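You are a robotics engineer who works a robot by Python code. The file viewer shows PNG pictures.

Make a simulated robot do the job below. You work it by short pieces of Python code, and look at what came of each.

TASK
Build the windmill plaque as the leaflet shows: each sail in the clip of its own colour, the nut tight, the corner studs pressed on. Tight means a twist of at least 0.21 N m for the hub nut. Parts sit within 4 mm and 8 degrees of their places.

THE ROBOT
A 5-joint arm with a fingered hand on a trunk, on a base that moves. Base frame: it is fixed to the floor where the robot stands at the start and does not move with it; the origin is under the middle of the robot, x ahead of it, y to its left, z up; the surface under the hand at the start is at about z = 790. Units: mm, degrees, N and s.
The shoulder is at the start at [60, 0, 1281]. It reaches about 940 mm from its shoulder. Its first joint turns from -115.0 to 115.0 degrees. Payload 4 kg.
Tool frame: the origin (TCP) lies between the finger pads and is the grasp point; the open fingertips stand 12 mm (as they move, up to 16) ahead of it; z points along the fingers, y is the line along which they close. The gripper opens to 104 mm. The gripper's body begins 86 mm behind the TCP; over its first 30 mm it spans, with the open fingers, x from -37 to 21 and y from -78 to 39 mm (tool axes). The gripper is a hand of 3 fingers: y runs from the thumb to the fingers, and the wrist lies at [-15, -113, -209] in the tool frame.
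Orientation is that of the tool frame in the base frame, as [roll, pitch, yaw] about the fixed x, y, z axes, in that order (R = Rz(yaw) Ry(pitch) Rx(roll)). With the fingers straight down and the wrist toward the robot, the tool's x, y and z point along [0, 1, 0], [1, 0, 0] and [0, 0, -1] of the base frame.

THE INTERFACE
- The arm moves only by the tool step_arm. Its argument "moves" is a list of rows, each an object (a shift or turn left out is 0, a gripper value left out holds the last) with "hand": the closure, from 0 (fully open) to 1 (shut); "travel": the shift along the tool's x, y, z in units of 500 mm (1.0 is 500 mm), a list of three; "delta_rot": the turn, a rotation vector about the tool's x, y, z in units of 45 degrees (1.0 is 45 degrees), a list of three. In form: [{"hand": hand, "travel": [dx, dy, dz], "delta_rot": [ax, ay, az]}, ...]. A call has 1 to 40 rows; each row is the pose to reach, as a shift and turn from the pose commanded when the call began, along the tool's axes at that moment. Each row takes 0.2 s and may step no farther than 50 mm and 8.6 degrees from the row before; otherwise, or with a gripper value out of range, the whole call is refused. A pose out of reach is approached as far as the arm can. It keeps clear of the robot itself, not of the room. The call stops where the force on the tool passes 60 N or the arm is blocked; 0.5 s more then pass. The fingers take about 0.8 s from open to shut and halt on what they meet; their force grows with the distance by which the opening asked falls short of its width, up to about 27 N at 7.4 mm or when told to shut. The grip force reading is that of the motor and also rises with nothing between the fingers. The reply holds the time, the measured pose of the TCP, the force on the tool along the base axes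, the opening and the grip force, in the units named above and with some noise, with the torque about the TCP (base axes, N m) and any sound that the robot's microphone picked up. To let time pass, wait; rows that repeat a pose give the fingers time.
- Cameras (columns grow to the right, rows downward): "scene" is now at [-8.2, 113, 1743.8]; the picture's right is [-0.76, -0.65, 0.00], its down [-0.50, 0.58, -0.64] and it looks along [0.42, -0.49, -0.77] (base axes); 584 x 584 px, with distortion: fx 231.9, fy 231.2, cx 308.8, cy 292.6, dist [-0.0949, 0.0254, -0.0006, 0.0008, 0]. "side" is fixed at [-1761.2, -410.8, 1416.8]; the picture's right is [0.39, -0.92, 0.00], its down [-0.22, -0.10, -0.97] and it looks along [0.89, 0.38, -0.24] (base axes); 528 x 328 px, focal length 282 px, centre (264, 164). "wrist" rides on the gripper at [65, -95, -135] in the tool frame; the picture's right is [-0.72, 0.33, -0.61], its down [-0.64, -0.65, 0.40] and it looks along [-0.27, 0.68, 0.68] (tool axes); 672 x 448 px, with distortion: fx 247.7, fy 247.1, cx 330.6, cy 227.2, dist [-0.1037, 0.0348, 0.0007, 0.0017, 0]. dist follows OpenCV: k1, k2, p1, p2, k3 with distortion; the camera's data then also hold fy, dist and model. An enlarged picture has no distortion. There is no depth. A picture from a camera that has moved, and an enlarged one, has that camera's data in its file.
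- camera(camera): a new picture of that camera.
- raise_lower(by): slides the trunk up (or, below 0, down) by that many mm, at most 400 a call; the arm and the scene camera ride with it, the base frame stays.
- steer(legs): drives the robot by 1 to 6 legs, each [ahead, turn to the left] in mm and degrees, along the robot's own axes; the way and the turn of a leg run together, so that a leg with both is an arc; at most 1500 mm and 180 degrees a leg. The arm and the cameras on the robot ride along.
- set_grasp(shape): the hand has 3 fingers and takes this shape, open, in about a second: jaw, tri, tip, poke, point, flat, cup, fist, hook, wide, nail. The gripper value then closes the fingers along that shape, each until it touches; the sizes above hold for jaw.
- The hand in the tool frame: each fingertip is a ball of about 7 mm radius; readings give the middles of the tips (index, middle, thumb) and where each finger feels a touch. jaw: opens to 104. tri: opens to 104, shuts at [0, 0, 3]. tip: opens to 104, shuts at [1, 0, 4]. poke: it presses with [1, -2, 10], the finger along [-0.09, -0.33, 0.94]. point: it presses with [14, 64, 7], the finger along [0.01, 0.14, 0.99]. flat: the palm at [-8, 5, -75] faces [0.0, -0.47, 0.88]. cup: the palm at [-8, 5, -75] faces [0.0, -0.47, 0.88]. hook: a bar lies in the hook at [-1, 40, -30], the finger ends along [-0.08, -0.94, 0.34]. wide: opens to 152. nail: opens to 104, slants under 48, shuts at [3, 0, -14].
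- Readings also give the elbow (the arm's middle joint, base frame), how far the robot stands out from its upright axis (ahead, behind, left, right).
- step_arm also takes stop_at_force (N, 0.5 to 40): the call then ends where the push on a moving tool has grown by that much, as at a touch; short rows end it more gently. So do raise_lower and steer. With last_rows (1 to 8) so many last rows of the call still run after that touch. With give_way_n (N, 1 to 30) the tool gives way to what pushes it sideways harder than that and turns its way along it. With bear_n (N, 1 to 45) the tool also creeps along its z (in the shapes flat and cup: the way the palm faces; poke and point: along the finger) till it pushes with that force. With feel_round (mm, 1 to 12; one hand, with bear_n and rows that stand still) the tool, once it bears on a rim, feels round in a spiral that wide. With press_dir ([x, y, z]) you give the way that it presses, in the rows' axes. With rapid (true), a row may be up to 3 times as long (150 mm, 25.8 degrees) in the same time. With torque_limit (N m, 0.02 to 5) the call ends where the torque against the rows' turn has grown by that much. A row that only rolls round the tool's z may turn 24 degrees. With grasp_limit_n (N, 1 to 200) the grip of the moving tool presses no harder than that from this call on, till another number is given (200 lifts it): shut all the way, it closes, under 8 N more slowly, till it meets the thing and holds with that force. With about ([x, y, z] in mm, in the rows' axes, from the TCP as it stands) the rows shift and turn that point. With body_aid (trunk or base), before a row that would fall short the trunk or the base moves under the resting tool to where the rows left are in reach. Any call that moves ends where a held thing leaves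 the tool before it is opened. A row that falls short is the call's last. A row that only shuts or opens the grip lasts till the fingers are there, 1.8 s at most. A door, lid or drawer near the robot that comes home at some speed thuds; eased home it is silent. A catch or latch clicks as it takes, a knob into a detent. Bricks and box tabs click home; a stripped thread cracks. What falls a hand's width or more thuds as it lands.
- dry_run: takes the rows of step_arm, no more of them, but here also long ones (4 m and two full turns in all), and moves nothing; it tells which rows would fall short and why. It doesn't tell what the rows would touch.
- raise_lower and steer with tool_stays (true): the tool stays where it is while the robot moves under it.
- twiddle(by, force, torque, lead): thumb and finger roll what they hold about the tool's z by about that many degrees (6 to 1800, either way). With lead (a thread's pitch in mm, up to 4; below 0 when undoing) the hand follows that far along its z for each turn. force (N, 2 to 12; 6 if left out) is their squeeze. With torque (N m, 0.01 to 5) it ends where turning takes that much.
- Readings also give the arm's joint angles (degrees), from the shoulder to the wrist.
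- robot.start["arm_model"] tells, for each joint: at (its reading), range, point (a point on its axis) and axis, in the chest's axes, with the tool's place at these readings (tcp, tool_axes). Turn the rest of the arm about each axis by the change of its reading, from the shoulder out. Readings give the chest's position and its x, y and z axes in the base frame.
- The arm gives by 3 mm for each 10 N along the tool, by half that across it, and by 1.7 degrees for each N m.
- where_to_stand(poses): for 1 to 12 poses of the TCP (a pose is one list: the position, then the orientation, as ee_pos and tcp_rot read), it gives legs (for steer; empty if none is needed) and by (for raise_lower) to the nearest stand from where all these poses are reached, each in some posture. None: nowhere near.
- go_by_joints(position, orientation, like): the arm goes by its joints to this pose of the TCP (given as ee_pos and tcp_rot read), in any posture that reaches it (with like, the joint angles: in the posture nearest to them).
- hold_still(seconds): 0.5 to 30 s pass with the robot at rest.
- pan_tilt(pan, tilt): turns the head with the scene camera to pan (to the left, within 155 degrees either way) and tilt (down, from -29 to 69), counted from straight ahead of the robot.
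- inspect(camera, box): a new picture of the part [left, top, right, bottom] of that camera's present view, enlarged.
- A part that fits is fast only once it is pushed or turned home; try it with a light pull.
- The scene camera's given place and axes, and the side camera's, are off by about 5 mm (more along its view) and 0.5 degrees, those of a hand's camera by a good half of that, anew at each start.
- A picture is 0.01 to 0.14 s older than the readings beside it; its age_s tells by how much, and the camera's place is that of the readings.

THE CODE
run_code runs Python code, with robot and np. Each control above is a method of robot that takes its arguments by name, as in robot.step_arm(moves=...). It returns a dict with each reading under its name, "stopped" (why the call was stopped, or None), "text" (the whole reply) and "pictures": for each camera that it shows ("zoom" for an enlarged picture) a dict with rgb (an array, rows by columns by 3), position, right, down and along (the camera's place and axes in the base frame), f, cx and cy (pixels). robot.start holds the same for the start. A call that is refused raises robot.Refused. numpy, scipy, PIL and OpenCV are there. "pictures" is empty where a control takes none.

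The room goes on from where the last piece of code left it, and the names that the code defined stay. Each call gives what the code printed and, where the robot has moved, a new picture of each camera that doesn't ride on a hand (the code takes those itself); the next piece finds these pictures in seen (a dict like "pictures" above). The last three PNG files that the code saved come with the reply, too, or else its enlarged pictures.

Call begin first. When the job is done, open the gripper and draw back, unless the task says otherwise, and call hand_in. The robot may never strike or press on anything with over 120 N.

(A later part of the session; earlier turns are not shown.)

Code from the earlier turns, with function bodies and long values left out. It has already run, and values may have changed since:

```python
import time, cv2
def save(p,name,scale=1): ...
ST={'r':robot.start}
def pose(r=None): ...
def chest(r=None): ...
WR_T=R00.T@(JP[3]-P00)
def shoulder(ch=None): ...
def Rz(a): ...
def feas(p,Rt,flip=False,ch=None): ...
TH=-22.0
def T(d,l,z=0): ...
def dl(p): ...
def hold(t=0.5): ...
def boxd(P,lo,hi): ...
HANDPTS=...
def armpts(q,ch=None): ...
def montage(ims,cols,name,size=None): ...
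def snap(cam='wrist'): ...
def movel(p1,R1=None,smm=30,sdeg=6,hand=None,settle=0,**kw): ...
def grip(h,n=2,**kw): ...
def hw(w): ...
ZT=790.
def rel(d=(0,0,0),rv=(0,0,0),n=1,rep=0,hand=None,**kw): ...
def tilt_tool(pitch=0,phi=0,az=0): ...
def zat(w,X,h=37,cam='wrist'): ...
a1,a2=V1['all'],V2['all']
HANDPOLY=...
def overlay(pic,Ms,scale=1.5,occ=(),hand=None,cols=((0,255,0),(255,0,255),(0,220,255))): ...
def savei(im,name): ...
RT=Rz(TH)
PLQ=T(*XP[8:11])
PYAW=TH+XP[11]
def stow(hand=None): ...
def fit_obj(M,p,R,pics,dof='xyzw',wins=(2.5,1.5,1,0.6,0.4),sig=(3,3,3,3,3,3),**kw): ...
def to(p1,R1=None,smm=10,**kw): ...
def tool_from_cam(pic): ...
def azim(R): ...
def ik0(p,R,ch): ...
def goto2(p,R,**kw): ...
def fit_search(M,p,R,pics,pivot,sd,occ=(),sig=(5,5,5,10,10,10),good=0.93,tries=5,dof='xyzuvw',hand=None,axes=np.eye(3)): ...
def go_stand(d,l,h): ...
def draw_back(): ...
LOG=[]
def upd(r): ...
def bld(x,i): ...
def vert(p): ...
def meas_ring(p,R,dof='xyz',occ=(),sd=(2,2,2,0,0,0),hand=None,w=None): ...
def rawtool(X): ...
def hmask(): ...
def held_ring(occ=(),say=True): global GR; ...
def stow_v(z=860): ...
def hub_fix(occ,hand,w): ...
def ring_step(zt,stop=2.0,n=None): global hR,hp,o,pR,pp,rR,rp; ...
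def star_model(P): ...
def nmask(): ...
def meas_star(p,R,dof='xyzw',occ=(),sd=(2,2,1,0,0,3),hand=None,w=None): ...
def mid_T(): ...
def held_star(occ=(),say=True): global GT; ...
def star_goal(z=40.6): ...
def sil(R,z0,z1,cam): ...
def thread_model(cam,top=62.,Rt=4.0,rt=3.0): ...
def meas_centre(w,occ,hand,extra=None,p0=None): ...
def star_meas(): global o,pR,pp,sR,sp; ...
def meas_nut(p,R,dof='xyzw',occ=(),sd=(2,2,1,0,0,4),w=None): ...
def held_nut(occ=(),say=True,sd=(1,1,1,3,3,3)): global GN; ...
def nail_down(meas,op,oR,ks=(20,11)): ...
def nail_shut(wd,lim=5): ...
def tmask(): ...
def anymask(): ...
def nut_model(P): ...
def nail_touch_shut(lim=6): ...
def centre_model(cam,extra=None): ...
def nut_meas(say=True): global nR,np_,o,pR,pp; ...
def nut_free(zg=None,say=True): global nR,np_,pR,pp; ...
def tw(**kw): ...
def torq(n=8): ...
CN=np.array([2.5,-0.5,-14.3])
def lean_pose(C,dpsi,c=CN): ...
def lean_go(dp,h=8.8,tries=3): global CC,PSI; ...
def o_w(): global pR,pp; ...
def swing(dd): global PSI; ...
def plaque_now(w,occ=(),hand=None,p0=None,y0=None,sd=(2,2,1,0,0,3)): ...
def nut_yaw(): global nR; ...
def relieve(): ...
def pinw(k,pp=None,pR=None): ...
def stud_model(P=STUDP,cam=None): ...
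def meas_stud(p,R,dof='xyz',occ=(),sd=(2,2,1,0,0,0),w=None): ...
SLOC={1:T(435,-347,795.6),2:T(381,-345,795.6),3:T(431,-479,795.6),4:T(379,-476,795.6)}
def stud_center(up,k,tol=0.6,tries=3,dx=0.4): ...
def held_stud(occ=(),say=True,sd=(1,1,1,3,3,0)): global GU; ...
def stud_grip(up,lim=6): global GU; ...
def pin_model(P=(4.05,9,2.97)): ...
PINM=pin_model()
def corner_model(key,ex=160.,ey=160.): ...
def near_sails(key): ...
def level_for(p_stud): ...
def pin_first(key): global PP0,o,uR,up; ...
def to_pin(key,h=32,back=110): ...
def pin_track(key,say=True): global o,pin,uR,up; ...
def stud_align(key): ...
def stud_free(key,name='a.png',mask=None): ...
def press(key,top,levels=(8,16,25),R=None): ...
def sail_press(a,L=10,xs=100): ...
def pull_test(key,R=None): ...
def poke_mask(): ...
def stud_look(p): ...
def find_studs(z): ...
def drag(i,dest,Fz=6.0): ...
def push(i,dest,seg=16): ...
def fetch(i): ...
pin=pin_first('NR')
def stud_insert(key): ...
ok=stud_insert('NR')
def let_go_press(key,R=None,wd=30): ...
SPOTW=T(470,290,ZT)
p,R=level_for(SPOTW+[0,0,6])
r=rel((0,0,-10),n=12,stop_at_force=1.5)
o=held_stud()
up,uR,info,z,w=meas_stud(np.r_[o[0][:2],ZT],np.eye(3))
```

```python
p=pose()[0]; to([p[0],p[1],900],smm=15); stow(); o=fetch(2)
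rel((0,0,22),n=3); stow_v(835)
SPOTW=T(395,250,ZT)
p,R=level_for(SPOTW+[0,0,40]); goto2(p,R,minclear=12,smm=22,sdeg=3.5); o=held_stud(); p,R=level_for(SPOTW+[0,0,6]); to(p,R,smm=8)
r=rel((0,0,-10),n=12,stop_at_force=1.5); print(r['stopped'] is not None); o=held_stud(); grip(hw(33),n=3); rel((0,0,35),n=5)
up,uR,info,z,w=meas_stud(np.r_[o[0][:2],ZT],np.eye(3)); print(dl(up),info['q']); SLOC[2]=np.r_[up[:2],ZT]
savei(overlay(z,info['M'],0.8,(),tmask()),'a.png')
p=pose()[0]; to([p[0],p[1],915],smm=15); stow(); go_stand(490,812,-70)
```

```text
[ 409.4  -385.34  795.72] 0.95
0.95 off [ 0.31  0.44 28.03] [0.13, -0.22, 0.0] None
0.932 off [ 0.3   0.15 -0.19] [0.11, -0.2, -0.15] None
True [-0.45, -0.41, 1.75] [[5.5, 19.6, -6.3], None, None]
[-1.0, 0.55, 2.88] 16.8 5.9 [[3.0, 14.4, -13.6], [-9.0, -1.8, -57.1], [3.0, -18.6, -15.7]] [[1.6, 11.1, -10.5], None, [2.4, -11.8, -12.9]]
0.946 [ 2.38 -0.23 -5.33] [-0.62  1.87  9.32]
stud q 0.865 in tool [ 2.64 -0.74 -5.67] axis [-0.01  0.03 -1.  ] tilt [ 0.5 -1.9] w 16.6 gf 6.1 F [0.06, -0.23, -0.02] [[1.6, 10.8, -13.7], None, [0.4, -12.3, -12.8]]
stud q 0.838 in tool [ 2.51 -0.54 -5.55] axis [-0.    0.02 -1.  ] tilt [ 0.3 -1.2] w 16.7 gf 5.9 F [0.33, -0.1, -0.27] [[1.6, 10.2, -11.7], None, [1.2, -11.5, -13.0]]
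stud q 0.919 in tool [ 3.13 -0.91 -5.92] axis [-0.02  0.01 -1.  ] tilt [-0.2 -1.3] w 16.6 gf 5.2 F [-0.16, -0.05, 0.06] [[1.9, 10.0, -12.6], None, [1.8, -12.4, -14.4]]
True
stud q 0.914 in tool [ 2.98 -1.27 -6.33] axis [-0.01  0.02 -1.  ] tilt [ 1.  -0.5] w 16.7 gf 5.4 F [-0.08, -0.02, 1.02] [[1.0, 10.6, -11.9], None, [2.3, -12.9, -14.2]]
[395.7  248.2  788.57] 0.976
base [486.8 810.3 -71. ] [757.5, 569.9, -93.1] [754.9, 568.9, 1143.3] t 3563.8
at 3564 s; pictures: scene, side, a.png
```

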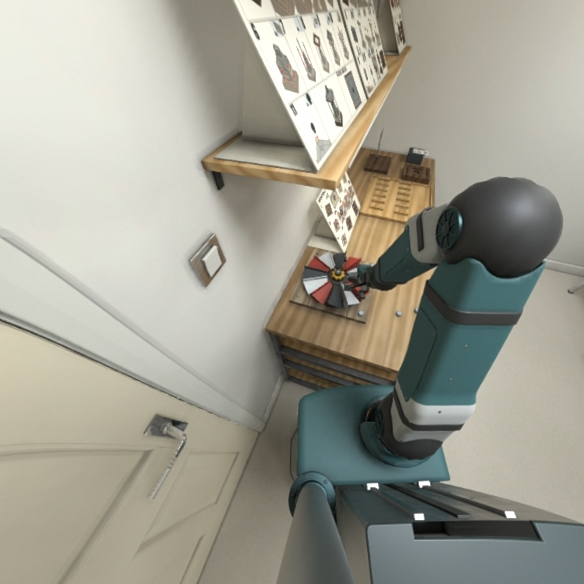

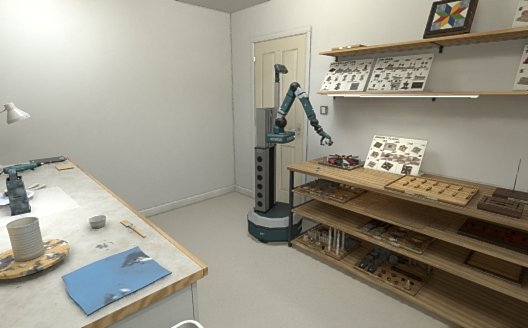

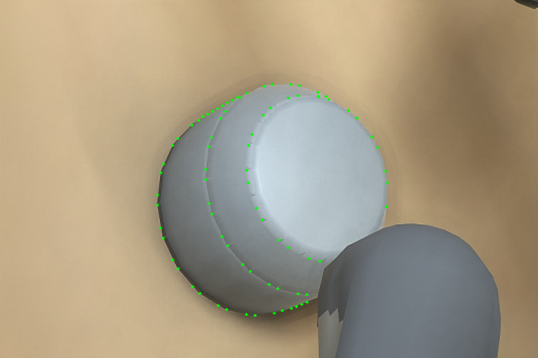

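```python
def clear_world(P,table=True):
    P=dl(P); out=[948-P[:,0], boxd(P,[700,-1300,1335],[960,530,1700])]
    if table: out.append(boxd(P,[315,-1270,0],[950,515,ZT]))
    t=np.array([152,0,259.]); L=np.linalg.norm(t); t/=L; n=np.array([-t[2],0,t[0]])
    Q=P-np.array([761,0,793.]); Q=np.stack([Q@t,Q[:,1],Q@n],1)
    out.append(boxd(Q,[0,-415,-6],[L,27,4]))
    return np.min(out,0)
def rep_pose(nm,p,R,ch=None):
    ch=ch or chest(); q,ep,er=ik0(p,R,ch); P,rad=armpts(q,ch); c=clear_world(P,False)-rad
    print(nm,'az',round(azim(R)-TH),'rho',round(np.linalg.norm((p+R@WR_T-shoulder(ch))[:2])),q.round(),round(ep,1),round(er,1),'elbow',dl(P[0]).round(),'clear',c.round().astype(int).tolist())
for dz in (0,-70):
    cp,cR=chest(); ch=(cp+[0,0,dz],cR)
    for key in ('FL','FR'):
        for h in (-7,75):
            p=pinw(key)+[0,0,h]; rep_pose(f'{dz} {key} {h}',p,feas(p,tilt_tool(0,0,TH-55),False,ch),ch)
    for dp in (-25,-35):
        p,R,ph=lean_pose(pinw('FR')+[0,0,8],dp); rep_pose(f'{dz} FR lean {ph:.0f} line {np.degrees(np.arctan2(R[1,1],R[0,1]))-TH:.0f}',p,R,ch)
s=snap('scene'); save(zat(s,T(800,450,1330),h=70,cam='scene'),'a.png')
```

```text
0 FL -7 az -49 rho 441 [-22.  50. 110. -17.   0.] 0.0 0.0 elbow [ 692.  539. 1333.] clear [-43, 117, 103, 132, 22, 58, 69, 55, 13, 78, 19, 97]
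0 FL 75 az -49 rho 441 [-22.  38. 113.  -8.   0.] 0.0 0.0 elbow [ 662.  573. 1388.] clear [2, 49, 103, 140, 22, 58, 69, 55, 13, 78, 19, 97]
0 FR -7 az -62 rho 655 [-9. 78. 46. 19.  0.] 0.0 0.0 elbow [ 664.  453. 1178.] clear [106, 165, 87, 171, 18, 45, 58, 32, 24, 72, 33, 88]
0 FR 75 az -62 rho 655 [-9. 68. 52. 23.  0.] 0.0 0.0 elbow [ 659.  463. 1237.] clear [51, 124, 87, 152, 8, 47, 62, 32, 18, 72, 33, 88]
0 FR lean 19 line -86 az -63 rho 634 [-8. 75. 55.  9. 29.] 0.0 0.0 elbow [ 658.  452. 1196.] clear [90, 178, 107, 166, 6, 50, 68, 31, 31, 65, 53, 62]
0 FR lean 29 line -96 az -63 rho 614 [-8. 74. 61. -0. 43.] 0.0 0.0 elbow [ 656.  453. 1204.] clear [83, 184, 117, 163, 13, 58, 81, 39, 22, 63, 61, 48]
-70 FL -7 az -49 rho 441 [-22.  40. 113. -10.   0.] 0.0 0.0 elbow [ 667.  568. 1311.] clear [1, 128, 103, 174, 22, 58, 69, 55, 13, 78, 19, 97]
-70 FL 75 az -49 rho 441 [-22.  29. 114.   0.   0.] 0.0 0.0 elbow [ 634.  606. 1353.] clear [45, 66, 103, 182, 22, 58, 69, 55, 13, 78, 19, 97]
-70 FR -7 az -62 rho 655 [-9. 69. 51. 23.  0.] 0.0 0.0 elbow [ 660.  461. 1160.] clear [125, 167, 87, 210, 18, 45, 58, 32, 24, 72, 33, 88]
-70 FR 75 az -62 rho 655 [-9. 61. 52. 29.  0.] 0.0 0.0 elbow [ 653.  474. 1203.] clear [85, 141, 87, 195, 8, 47, 62, 32, 18, 72, 33, 88]
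-70 FR lean 19 line -86 az -63 rho 634 [-8. 66. 60. 13. 29.] 0.0 0.0 elbow [ 653.  463. 1177.] clear [110, 181, 107, 204, 6, 50, 68, 31, 31, 65, 53, 62]
-70 FR lean 29 line -96 az -63 rho 614 [-8. 65. 67.  3. 43.] 0.0 0.0 elbow [ 650.  465. 1186.] clear [102, 188, 117, 202, 13, 58, 81, 39, 22, 63, 61, 48]
at 3564 s; pictures: a.png
```

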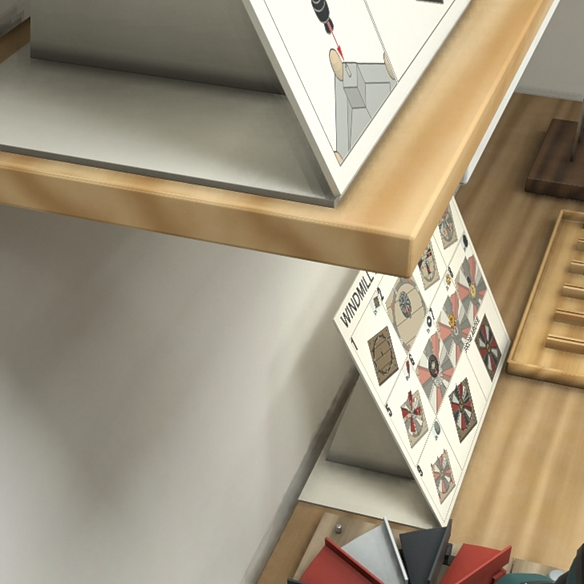

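```python
p0=pose()[0]; r=upd(robot.raise_lower(by=-160,tool_stays=True)); print(r['stopped'],pose()[0]-p0,r['chest position'],r['joint angles'])
for key in ('FL','FR'):
    for h in (-7,40,100):
        p=pinw(key)+[0,0,h]; rep_pose(f'{key} {h}',p,vert(p))
for i in (1,2): p=SLOC[i]+[0,0,-7]; rep_pose(f'stud{i}',p,vert(p))
savei(np.zeros((8,8,3),np.uint8),'a.png')
```

```text
None [-0.3 -0.5 -0.7] [754.2, 568.4, 982.6] [2.2, -4.6, 0.0, 128.5, 0.0, 19.0, 0.3]
FL -7 az -49 rho 441 [-22.  28. 114.   2.  -0.] 0.0 0.0 elbow [ 630.  609. 1266.] clear [71, 151, 103, 241, 22, 58, 69, 56, 13, 78, 19, 97]
FL 40 az -49 rho 441 [-22.  22. 113.   8.  -0.] 0.0 0.0 elbow [ 612.  630. 1283.] clear [88, 119, 103, 245, 22, 58, 69, 56, 13, 78, 19, 97]
FL 100 az -49 rho 441 [-22.  16. 110.  17.  -0.] 0.0 0.0 elbow [ 592.  653. 1298.] clear [113, 82, 103, 251, 22, 58, 69, 56, 13, 78, 19, 97]
FR -7 az -62 rho 655 [-9. 61. 53. 30. -0.] 0.0 0.0 elbow [ 652.  475. 1117.] clear [168, 171, 87, 271, 18, 45, 58, 32, 24, 72, 33, 88]
FR 40 az -62 rho 655 [-9. 57. 51. 35. -0.] 0.0 0.0 elbow [ 649.  482. 1134.] clear [153, 173, 87, 265, 9, 45, 62, 32, 24, 72, 33, 88]
FR 100 az -62 rho 655 [-9. 55. 46. 43. -0.] 0.0 0.0 elbow [ 645.  488. 1147.] clear [141, 157, 87, 261, 9, 51, 62, 32, 6, 72, 33, 88]
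stud1 az -96 rho 352 [ 25.  20. 132.  -9.  -0.] 0.0 0.0 elbow [ 489.  601. 1288.] clear [173, 251, 365, 270, 357, 390, 412, 379, 342, 401, 349, 418]
stud2 az -104 rho 403 [ 33.  26. 122.  -5.  -0.] 0.0 0.0 elbow [ 462.  577. 1272.] clear [196, 289, 400, 279, 390, 413, 433, 399, 390, 421, 401, 436]
at 3567 s; pictures: scene, side, a.png
```

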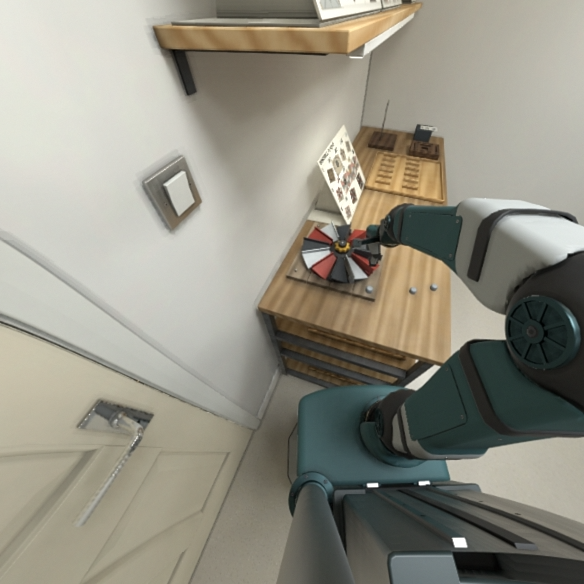

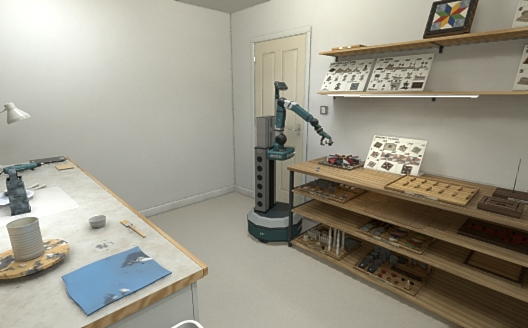

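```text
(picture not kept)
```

```python
grip(hw(25),n=3)
def far_approach(p,R,back=170,h=52):
    u=shoulder()-p; u[2]=0; u/=np.linalg.norm(u); t=np.r_[p[:2],PLQ[2]+h]
    cur=pose()[0]
    if cur[2]<PLQ[2]+70: to([cur[0],cur[1],PLQ[2]+75],smm=12)
    goto2(t+u*back+[0,0,25],R,minclear=12,smm=20,sdeg=3.5); r=movel(t+u*60,R,smm=10,stop_at_force=2.5); assert not r['stopped']
    r=movel(t,R,smm=5,stop_at_force=2.2); assert not r['stopped']
def far_leave(back=170,h=55):
    p,R=pose(); u=shoulder()-p; u[2]=0; u/=np.linalg.norm(u)
    if p[2]<PLQ[2]+h-2: rel((0,0,PLQ[2]+h-p[2]),n=8,stop_at_force=3)
    rel(u*60,n=6,stop_at_force=3); rel(u*(back-60)+[0,0,25],n=8)
p=pinw('FR'); R=vert(p); p=p-R@np.array([2.5,-0.7,0]); far_approach(p,R)
rel((0,0,-27),n=9,stop_at_force=1.8); hold(); w=snap(); print(dl(pose()[0]),ST['r']['mean force'])
s=snap('scene'); montage([zat(w,pinw('FR')+[0,0,15],h=85)['rgb'],cv2.resize(zat(s,pinw('FR')+[0,0,60],h=45,cam='scene')['rgb'],(448,448))],2,'a.png')
```

```text
[873.58  76.95 834.7 ] [-0.09, 0.0, 0.27]
at 3581 s; pictures: scene, side, a.png
```

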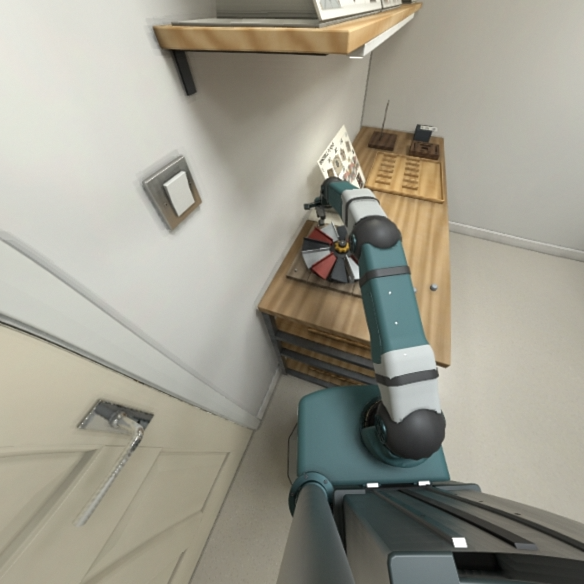

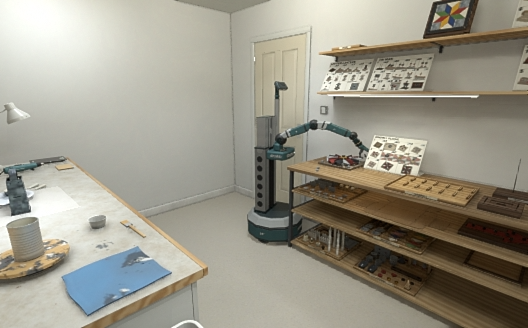

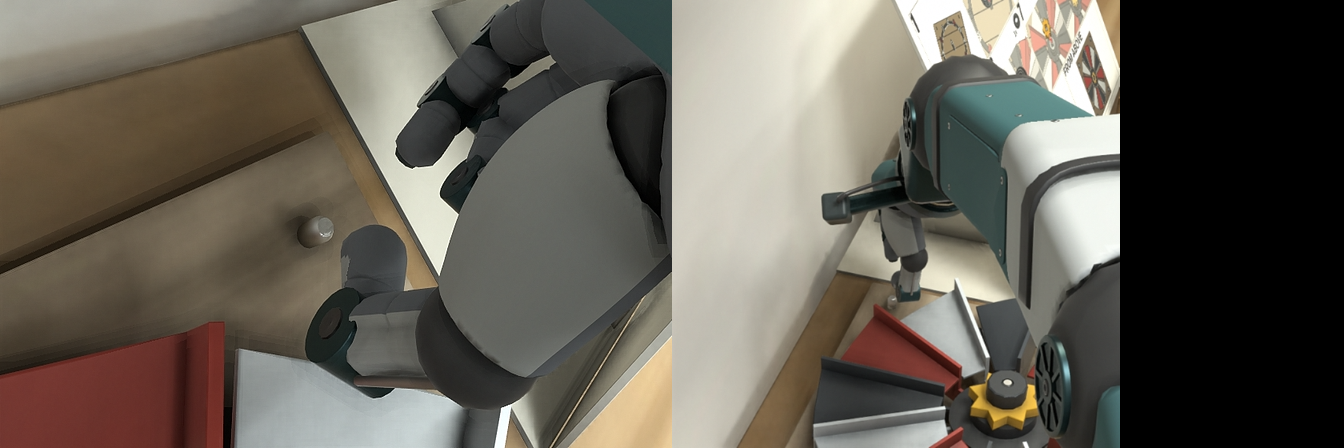

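```python
def pin_see(key,w,occ=()):
    R0=Rz(PYAW); zp=zat(w,pinw(key)+[0,0,5],h=16)
    a,b,i1=fit_search(PINM,pinw(key),R0,[zp],pinw(key),(2,2,0.01,0,0,0),occ,dof='xy',hand=tmask(),good=0.8,tries=4)
    a,b,i1=fit_obj(PINM,a,R0,[zp],dof='xy',wins=(0.6,0.4),occ=occ,hand=tmask(),step=0.25); return a,i1,zp
a,i1,zp=pin_see('FR',w); p,R=tool_from_cam(w); print(dl(a),i1['inl'],i1['N'],R.T@(a-p))
d=a-(p+R@[2.5,-0.7,0]); d[2]=0; rel(d,n=2)
r=rel((0,0,-28),n=28,stop_at_force=1.5); hold(); print(r['stopped'],pose()[0][2]-PLQ[2],ST['r']['mean force'],ST['r'].get('touch'),ST['r']['fingertips'])
w=snap(); montage([zat(w,pinw('FR')+[0,0,15],h=85)['rgb'],overlay(zp,PINM.at(a,Rz(PYAW)),1,(),tmask())],2,'a.png')
```

```text
[876.73  82.96 810.25] 33 50 [ 5.44 -4.43 24.53]
stopped in row 21: the force on the tool changed by as much as was asked; the commanded pose now lies on the row's line, as far along as the tool got 8.541629348123024 [1.51, 0.25, 1.3] [None, None, [-2.9, -39.0, -10.8]] [[2.2, 20.0, -13.8], [-7.4, -3.4, -48.3], [1.4, -20.0, -14.6]]
at 3587 s; pictures: scene, side, a.png
```

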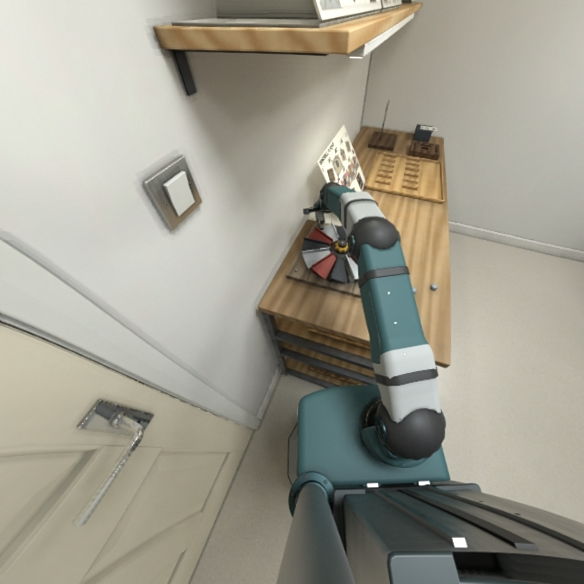

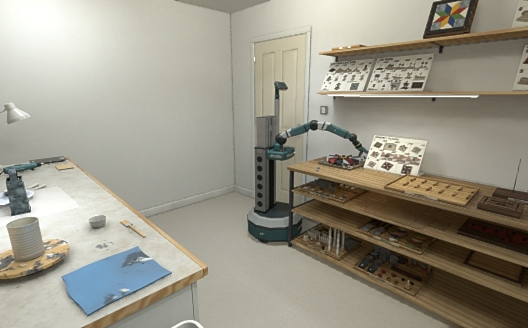

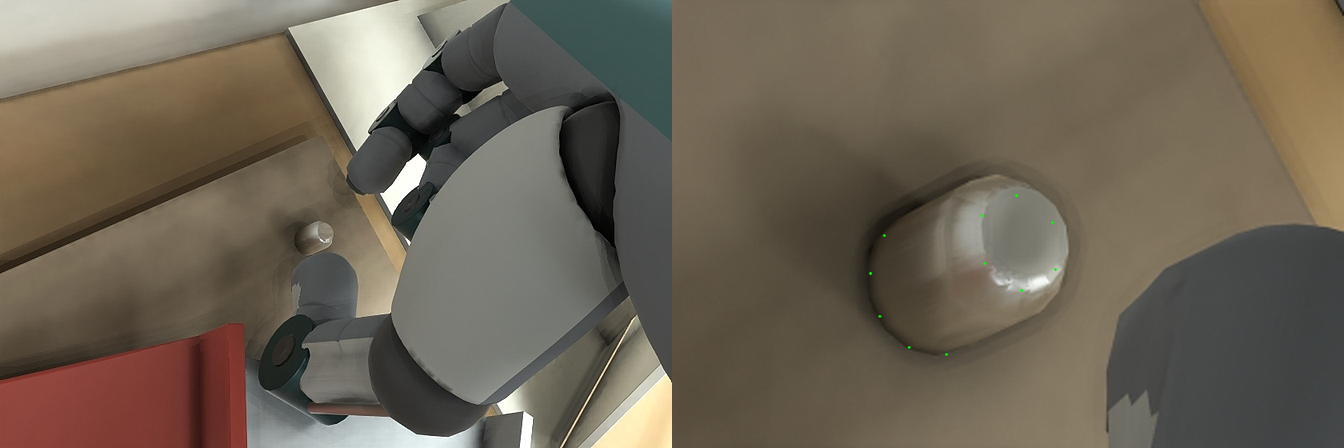

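```python
far_leave(); grip(hw(24),n=3)
C=a+[0,0,8+4]; p,R,ph=lean_pose(C,-35); print(ph,np.degrees(np.arctan2(R[1,1],R[0,1]))-TH)
far_approach(p,R,h=p[2]-PLQ[2]+52); rel((0,0,-25),n=9,stop_at_force=1.8); hold(); w=snap()
a2,i1,zp=pin_see('FR',w); p,R=tool_from_cam(w); print(dl(a2),i1['inl'],i1['N'],RT.T@(a2-(p+R@CN)))
d=a2-(p+R@CN); hh=-d[2]; d[2]=0; rel(d,n=2)
r=rel((0,0,-(hh-9)),n=int(hh-9),stop_at_force=1.5); hold(); p,R=pose(); print(r['stopped'],'ball height',(p+R@CN)[2]-PLQ[2],ST['r']['mean force'],ST['r'].get('touch'))
w=snap(); s=snap('scene'); montage([zat(w,pinw('FR')+[0,0,15],h=85)['rgb'],cv2.resize(zat(s,pinw('FR')+[0,0,60],h=45,cam='scene')['rgb'],(448,448))],2,'a.png')
```

```text
28.876546771743875 -96.01956460869421
code59:22: RuntimeWarning: Mean of empty slice.
  cap=max(0.8,5*0.75**it); c=np.minimum(d,cap).mean(1)/cap+0.002*((e/(sd+1e-6))**2).sum(1)
numpy/_core/_methods.py:136: RuntimeWarning: invalid value encountered in divide
  ret = um.true_divide(
Traceback (most recent call last):
  File "code243", line 4, in <module>
    a2,i1,zp=pin_see('FR',w); p,R=tool_from_cam(w); print(dl(a2),i1['inl'],i1['N'],RT.T@(a2-(p+R@CN)))
             ~~~~~~~^^^^^^^^
  File "code242", line 3, in pin_see
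    a,b,i1=fit_search(PINM,pinw(key),R0,[zp],pinw(key),(2,2,0.01,0,0,0),occ,dof='xy',hand=tmask(),good=0.8,tries=4)
           ~~~~~~~~~~^^^^^^^^^^^^^^^^^^^^^^^^^^^^^^^^^^^^^^^^^^^^^^^^^^^^^^^^^^^^^^^^^^^^^^^^^^^^^^^^^^^^^^^^^^^^^^
  File "code59", line 31, in fit_search
    o[2]['q']=round(o[2]['inl']/o[2]['N'],3)
                    ~~~~~~~~~~~^~~~~~~~~~
ZeroDivisionError: division by zero
at 3609 s; pictures: scene, side, 4715_zoom.png
```

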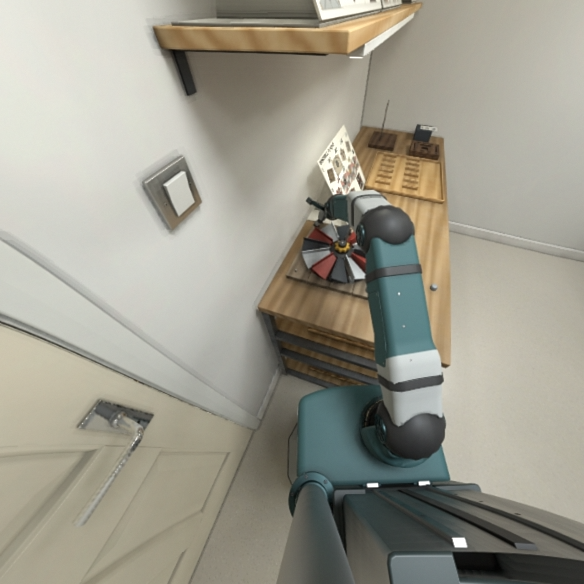

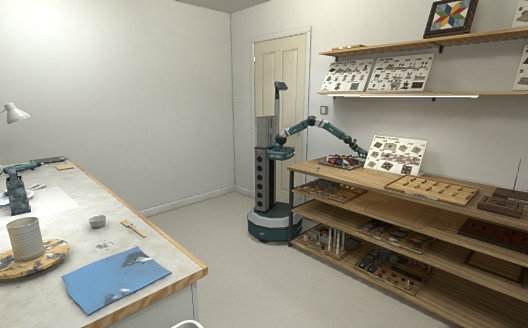

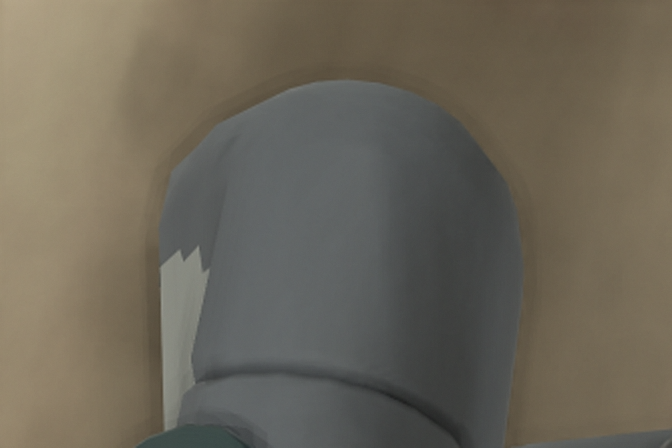

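```python
import inspect as _i
w=snap(); save(w,'a.png')
```

```text
at 3609 s; pictures: a.png
```

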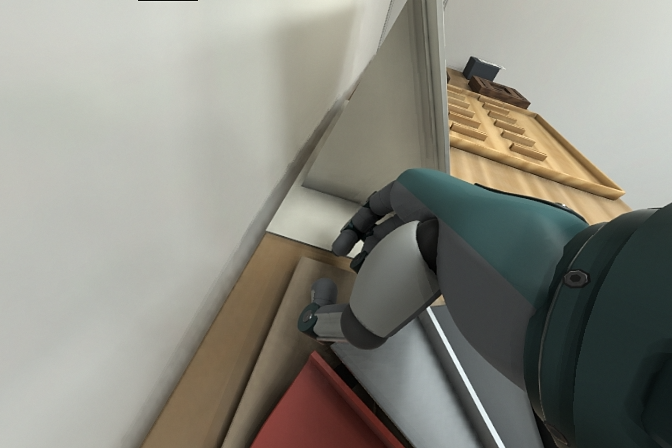

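```python
print(a, dl(a), pinw('FR'), dl(pinw('FR')))
FRP=a.copy()
far_leave()
upd(robot.set_grasp(shape='tip')); grip(hw(25),n=3); hold()
print(ST['r']['fingertips'],ST['r']['width'],mid_T())
p=FRP+[0,0,12]; R=vert(p); p=p-R@np.r_[mid_T()[:2],0]; R=feas(p,R)
rep_pose('FR',p,R)
far_approach(p,R,h=50); hold()
w=snap(); z=zat(w,FRP+[0,0,15],h=75); montage([w['rgb'],z['rgb']],2,'a.png',size=(672,448))
print(ST['r']['mean force'],dl(pose()[0]))
```

```text
[ 843.96 -251.51  810.25] [876.73  82.96 810.25] [ 843.74 -254.25  810.26] [877.54  80.34 810.26]
[[-0.7, 18.5, 4.4], [-7.8, -4.0, -46.8], [-0.1, -20.0, 2.8]] 24.0 [-0.4  -0.75  3.6 ]
FR az -62 rho 653 [-9. 59. 53. 31. -0.] 0.0 0.0 elbow [ 650.  479. 1127.] clear [159, 172, 87, 267, 15, 47, 61, 33, 25, 72, 33, 89]
STOPPED stopped in row 11: the force on the tool changed by as much as was asked; the commanded pose now lies on the row's line, as far along as the tool got
Traceback (most recent call last):
  File "code246", line 8, in <module>
    far_approach(p,R,h=50); hold()
    ~~~~~~~~~~~~^^^^^^^^^^
  File "code241", line 6, in far_approach
    goto2(t+u*back+[0,0,25],R,minclear=12,smm=20,sdeg=3.5); r=movel(t+u*60,R,smm=10,stop_at_force=2.5); assert not r['stopped']
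                                                                                                               ^^^^^^^^^^^^^^^^
AssertionError
at 3627 s; pictures: scene, side
```

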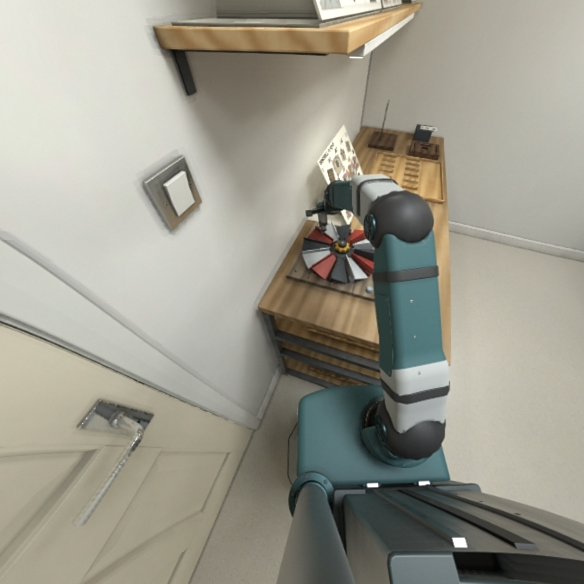

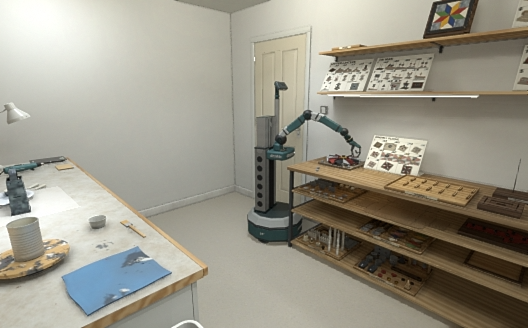

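```python
print(ST['r'].get('touch'),ST['r']['force'] if 'force' in ST['r'] else None, dl(pose()[0]), pose()[0][2]-PLQ[2])
hold(); print(ST['r']['mean force'],ST['r'].get('touch'))
w0=snap(); z0=zat(w0,pose()[0],h=75)
p,R=pose(); u=shoulder()-p; u[2]=0; u/=np.linalg.norm(u)
rel(u*4+[0,0,16],n=5,stop_at_force=3); hold(); print(ST['r']['mean force'],ST['r'].get('touch'))
w=snap(); z=zat(w,p,h=75); montage([z0['rgb'],z['rgb']],2,'a.png',size=(672,448))
```

```text
[None, None, [-4.3, -18.4, 8.8]] None [842.88 150.29 864.8 ] 54.541629348123024
[1.01, 1.38, 0.9] [None, None, [-3.7, -19.3, 9.5]]
[0.1, -0.35, -0.27] None
at 3630 s; pictures: scene, side, a.png
```

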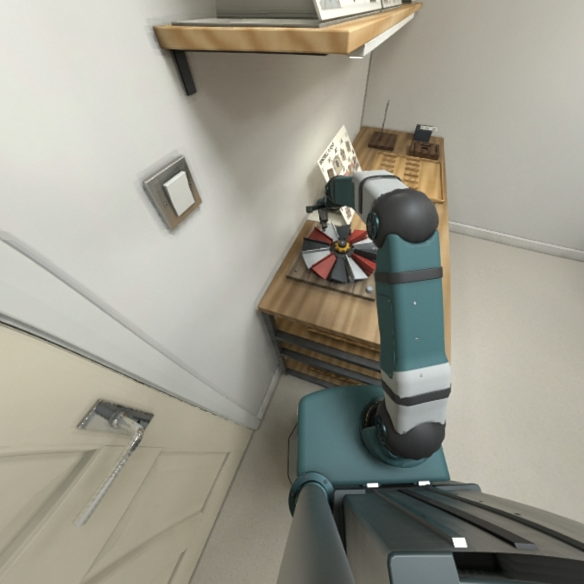

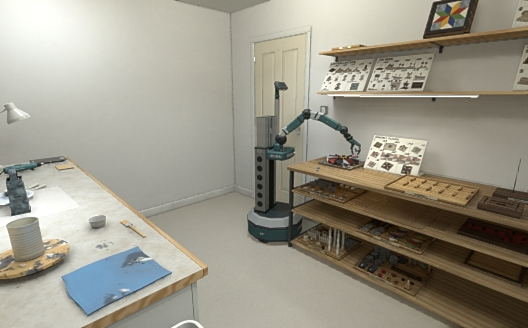

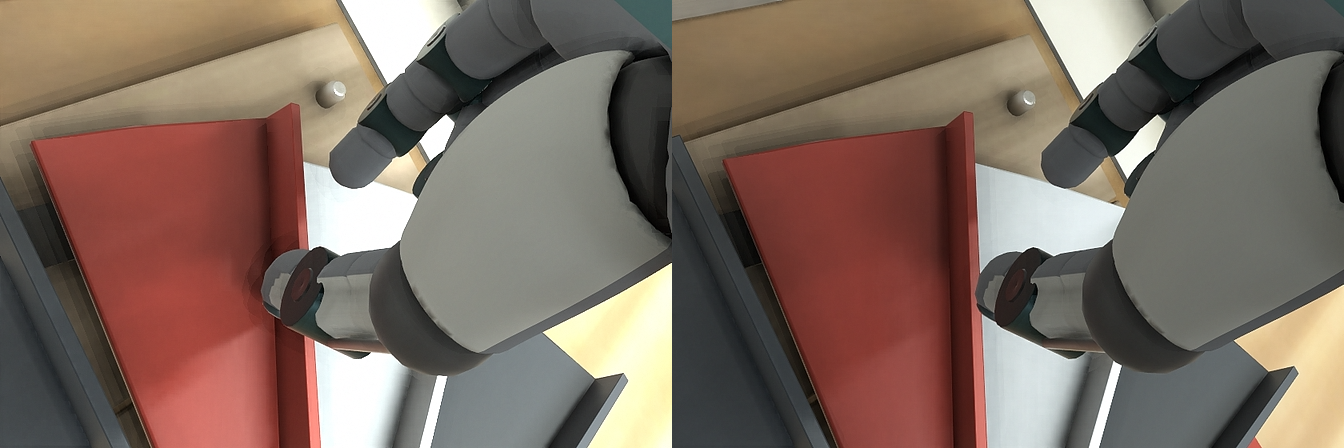

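```python
p=FRP+[0,0,12]; R=vert(p); p=p-R@np.r_[mid_T()[:2],0]; R=feas(p,R); PFR,RFR=p.copy(),R.copy()
u=shoulder()-p; u[2]=0; u/=np.linalg.norm(u)
for b,h in [(70,70),(40,68),(20,68),(0,68),(0,50),(0,30)]:
    rep_pose(f'{b},{h}',np.r_[(p+u*b)[:2],PLQ[2]+h],R)
upd(robot.pan_tilt(pan=ST.get('pan',0),tilt=ST.get('tilt',40))) if False else None
s=snap('side'); zs=zat(s,FRP+[0,0,60],h=28,cam='side'); s2=snap('scene'); z2=zat(s2,FRP+[0,0,60],h=50,cam='scene'); montage([zs['rgb'],z2['rgb']],2,'a.png')
```

```text
70,70 az -62 rho 583 [-9. 41. 76. 26. -0.] 0.0 0.1 elbow [ 622.  532. 1216.] clear [87, 137, 121, 244, 60, 88, 97, 67, 53, 106, 67, 123]
40,68 az -62 rho 613 [-9. 46. 66. 30. -0.] 0.0 0.0 elbow [ 632.  513. 1190.] clear [105, 151, 106, 249, 45, 73, 82, 52, 32, 92, 53, 108]
20,68 az -62 rho 633 [-9. 51. 59. 34. -0.] 0.0 0.0 elbow [ 639.  500. 1170.] clear [121, 161, 97, 254, 28, 64, 72, 42, 23, 82, 43, 99]
0,68 az -62 rho 653 [-9. 55. 50. 38. -0.] 0.0 0.0 elbow [ 646.  487. 1144.] clear [143, 174, 87, 262, 10, 48, 63, 33, 21, 72, 33, 89]
0,50 az -62 rho 653 [-9. 56. 51. 36. -0.] 0.0 0.0 elbow [ 647.  485. 1140.] clear [147, 174, 87, 263, 11, 47, 63, 33, 25, 72, 33, 89]
0,30 az -62 rho 653 [-9. 57. 52. 33. -0.] 0.0 0.0 elbow [ 649.  482. 1134.] clear [153, 173, 87, 265, 12, 46, 63, 33, 25, 72, 33, 89]
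at 3630 s; pictures: a.png
```

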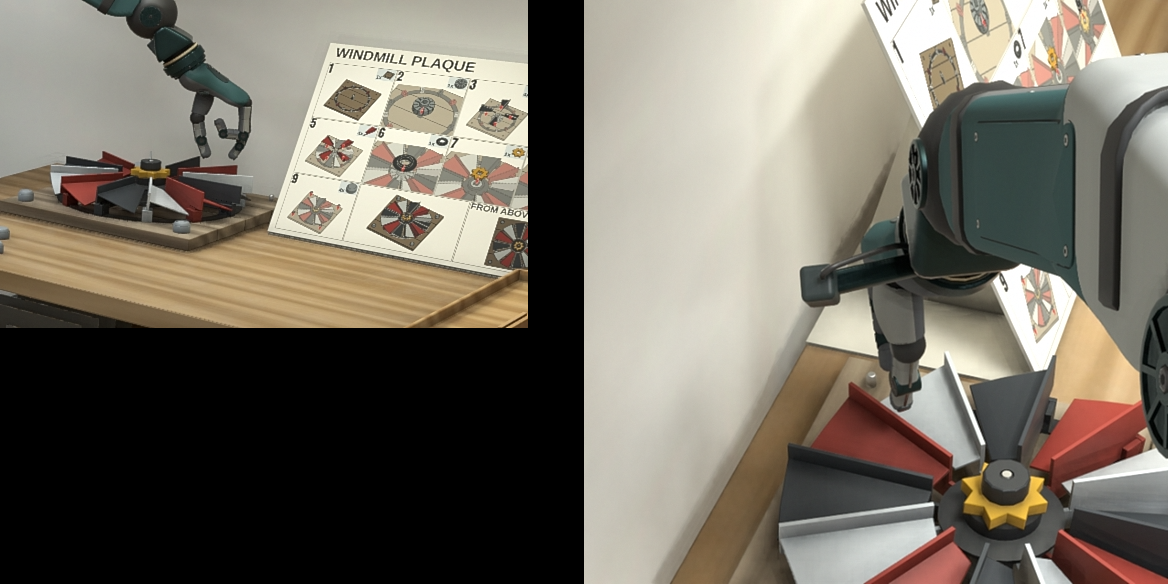

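```python
print(HANDPTS)
r=movel(np.r_[(PFR+u*25)[:2],PLQ[2]+69],RFR,smm=5,stop_at_force=2.0); print(r['stopped'])
assert not r['stopped']
r=movel(np.r_[PFR[:2],PLQ[2]+50],RFR,smm=4,stop_at_force=2.0); print(r['stopped'])
assert not r['stopped']
r=movel(np.r_[PFR[:2],PLQ[2]+34],RFR,smm=3,stop_at_force=1.5); print(r['stopped'])
hold(); w=snap(); pa,i1,zp=pin_see('FR',w); p,R=tool_from_cam(w)
print(dl(pa),i1['inl'],i1['N'],'pin in tool',R.T@(pa-p),ST['r']['mean force'],ST['r'].get('touch'))
z=zat(w,FRP+[0,0,15],h=70); montage([overlay(zp,PINM.at(pa,Rz(PYAW)),1),z['rgb']],2,'a.png',size=(672,448))
```

```text
[[   0.    0. -110.   45.]
 [  -8.  -45. -110.   45.]
 [ -10.  -60. -160.   45.]
 [  65.  -95. -135.   25.]
 [   0.   45.  -50.   25.]
 [   0.  -50.  -50.   22.]
 [   0.   59.    3.   10.]
 [   0.  -60.    2.   10.]]
None
None
None
[877.72  81.04 810.25] 29 34 pin in tool [ 0.19  0.28 31.39] [0.27, -0.21, 0.27] None
at 3637 s; pictures: scene, side, a.png
```

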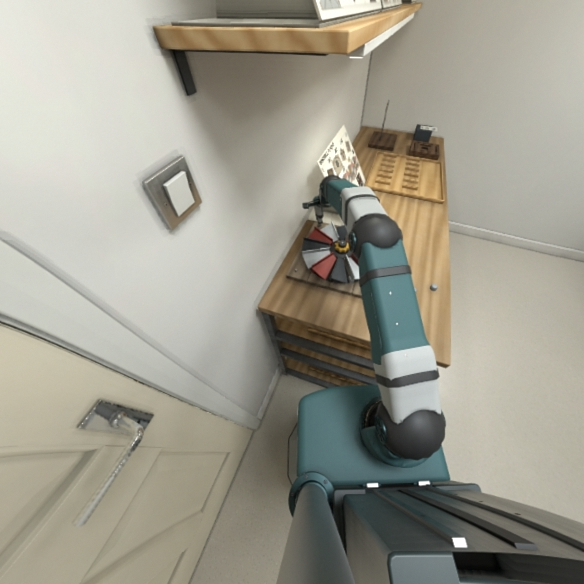

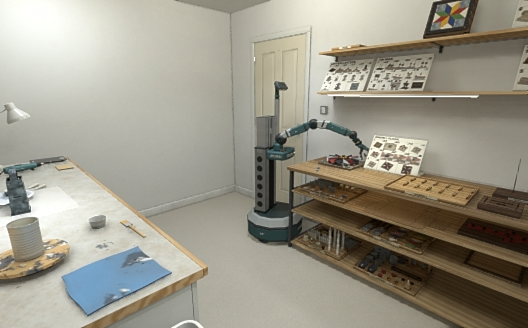

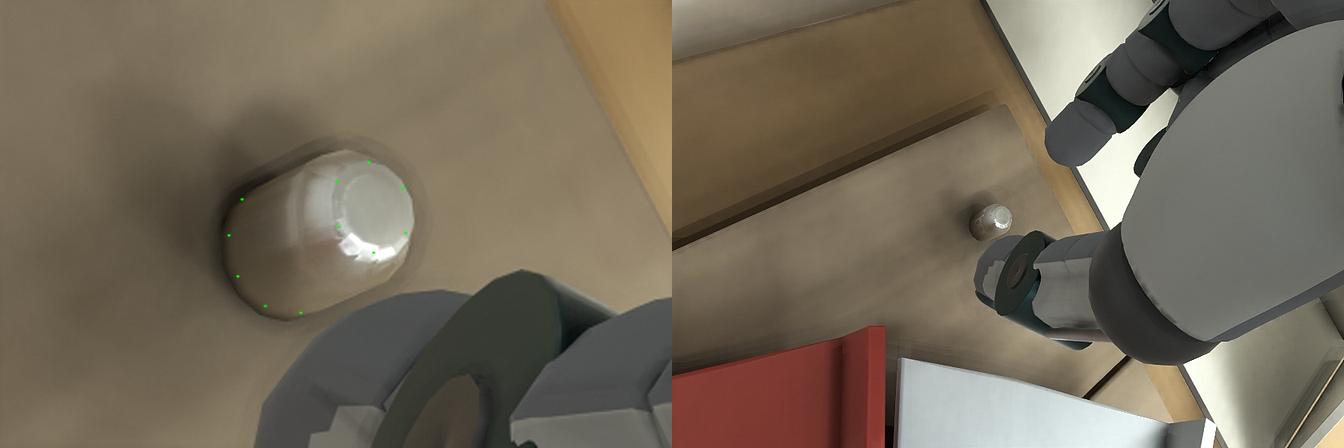

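```python
r=rel((0,0,-22),n=22,stop_at_force=1.5); hold(); print(r['stopped'],ST['r']['mean force'],ST['r'].get('touch'),pose()[0][2]-PLQ[2])
w=snap(); p,R=tool_from_cam(w); print('cam h',p[2]-PLQ[2])
z=zat(w,FRP+[0,0,15],h=70); s2=snap('side'); z2=zat(s2,FRP+[0,0,30],h=22,cam='side'); montage([z['rgb'],z2['rgb']],2,'a.png',size=(672,448))
```

```text
stopped in row 22: the force on the tool changed by as much as was asked; the commanded pose now lies on the row's line, as far along as the tool got [0.22, -0.22, 0.34] [None, None, [2.5, -24.2, 11.3]] 12.24162934812307
cam h 11.66536899338405
at 3642 s; pictures: scene, side, a.png
```

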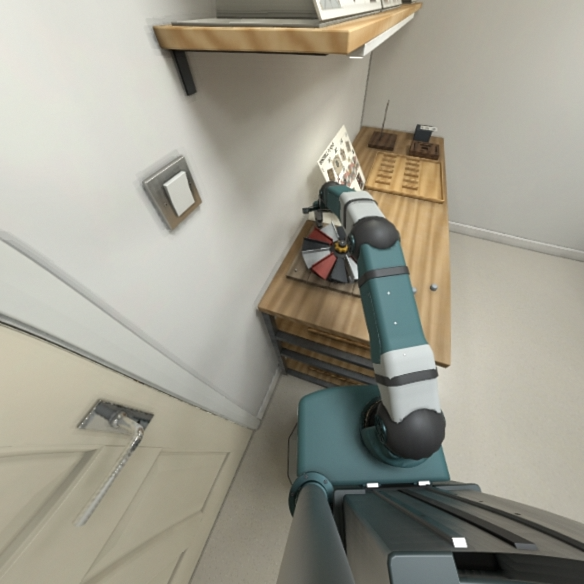

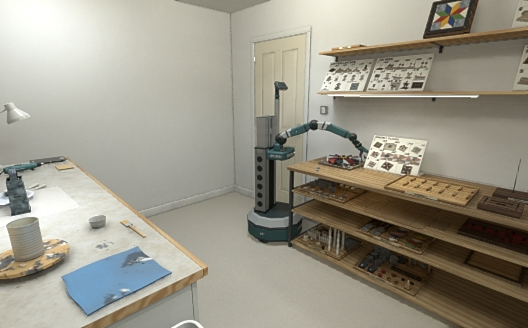

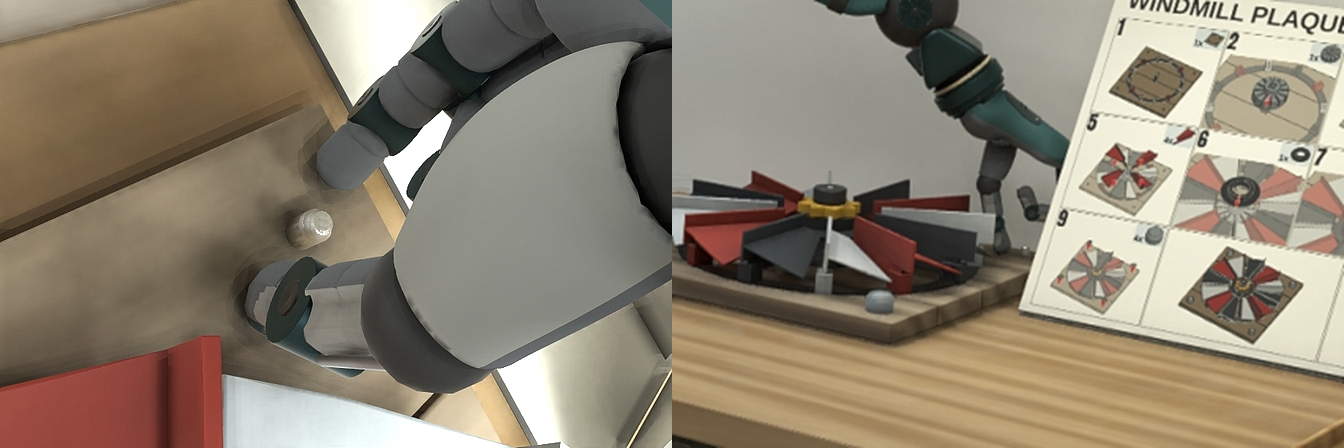

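```python
rel((0,0,1.5),n=2); grip(hw(29),n=4); hold(); print(ST['r']['mean force'],ST['r'].get('touch'),ST['r']['width'])
w=snap(); z=zat(w,FRP+[0,0,15],h=70); save(z,'a.png')
UFR=u.copy()
def fr_leave():
    p,R=pose()
    r=movel(np.r_[p[:2],PLQ[2]+50],R,smm=4,stop_at_force=2.5); assert not r['stopped']
    r=movel(np.r_[(p+UFR*20)[:2],PLQ[2]+70],R,smm=5,stop_at_force=2.5); assert not r['stopped']
    r=movel(np.r_[(p+UFR*70)[:2],PLQ[2]+82],R,smm=8,stop_at_force=3); assert not r['stopped']
    r=movel(np.r_[(p+UFR*170)[:2],PLQ[2]+100],R,smm=14)
fr_leave(); hold(); print(dl(pose()[0]))
```

```text
[-0.35, 0.05, -0.12] None 29.2
[793.37 230.92 910.5 ]
at 3653 s; pictures: scene, side, a.png
```

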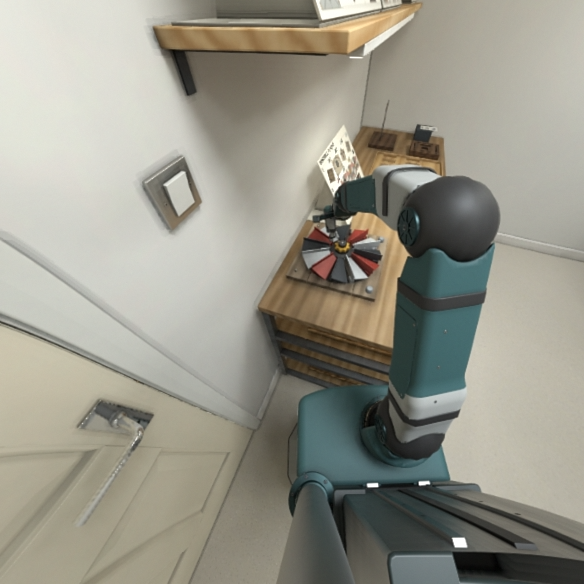

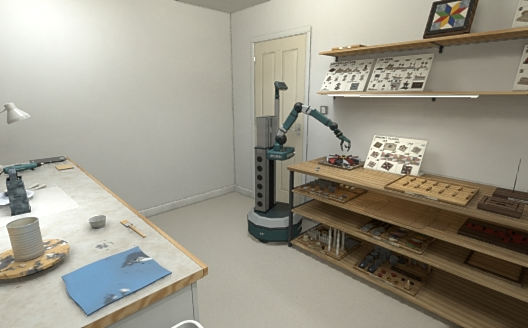

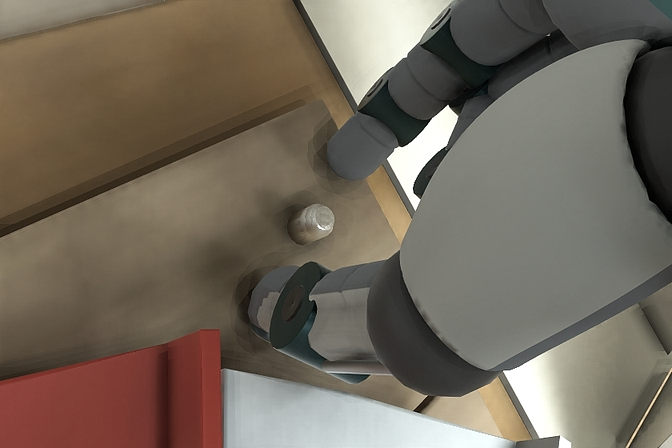

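```python
grip(hw(34),n=3)
op=SLOC[1].copy(); p=op+[0,0,110]; goto2(p,vert(p),minclear=15); p=op+[0,0,42]; to(p,vert(p),smm=12)
up,uR,info,z,w=meas_stud(op,np.eye(3)); print(dl(up),info['q'],mid_T())
savei(overlay(z,info['M'],0.8,(),tmask()),'a.png')
```

```text
[467.59 289.21 790.42] 0.933 [-0.1 -0.7  3.8]
at 3659 s; pictures: scene, side, a.png
```

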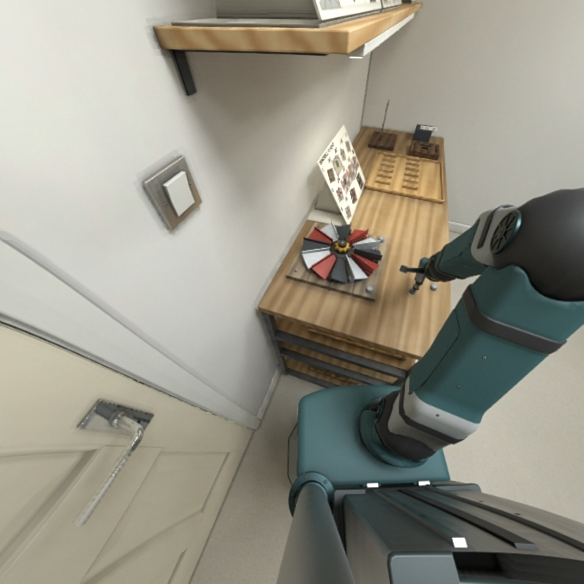

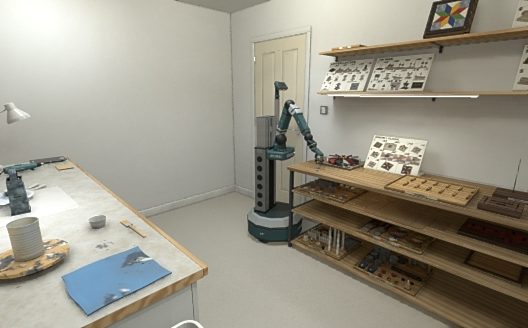

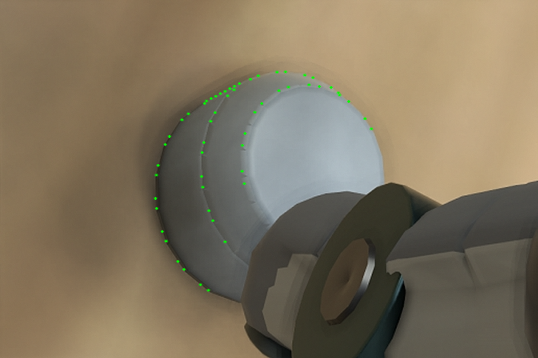

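```python
up=stud_center(up,22,dx=-0.3); up=stud_center(up,12,dx=-0.3,tol=0.5)
r=rel((0,0,-7),n=10,stop_at_force=1.2); hold(); print(r['stopped'] is not None,ST['r']['mean force'],ST['r'].get('touch'))
up,uR,info,z,w=meas_stud(up,np.eye(3),sd=(1,1,1,0,0,0)); p,R=tool_from_cam(z); print(info['q'],R.T@(up-p),mid_T())
savei(overlay(z,info['M'],0.8,(),tmask()),'a.png')
```

```text
0.933 off [-3.79 -1.64 18.56] [0.1, 0.83, -0.25] None
0.931 off [-0.64 -0.25 -0.55] [-0.07, 0.11, -0.12] None
0.933 off [-0.3   0.72  0.57] [0.34, 0.11, -0.09] None
0.9 off [-0.35  0.71 10.55] [-0.05, 0.16, -0.15] None
0.833 off [-0.13 -0.81  0.24] [0.48, -0.04, -0.17] None
True [0.43, -0.31, 0.29] None
0.903 [-0.7  -1.59 12.92] [-0.1 -0.7  3.8]
at 3668 s; pictures: scene, side, a.png
```

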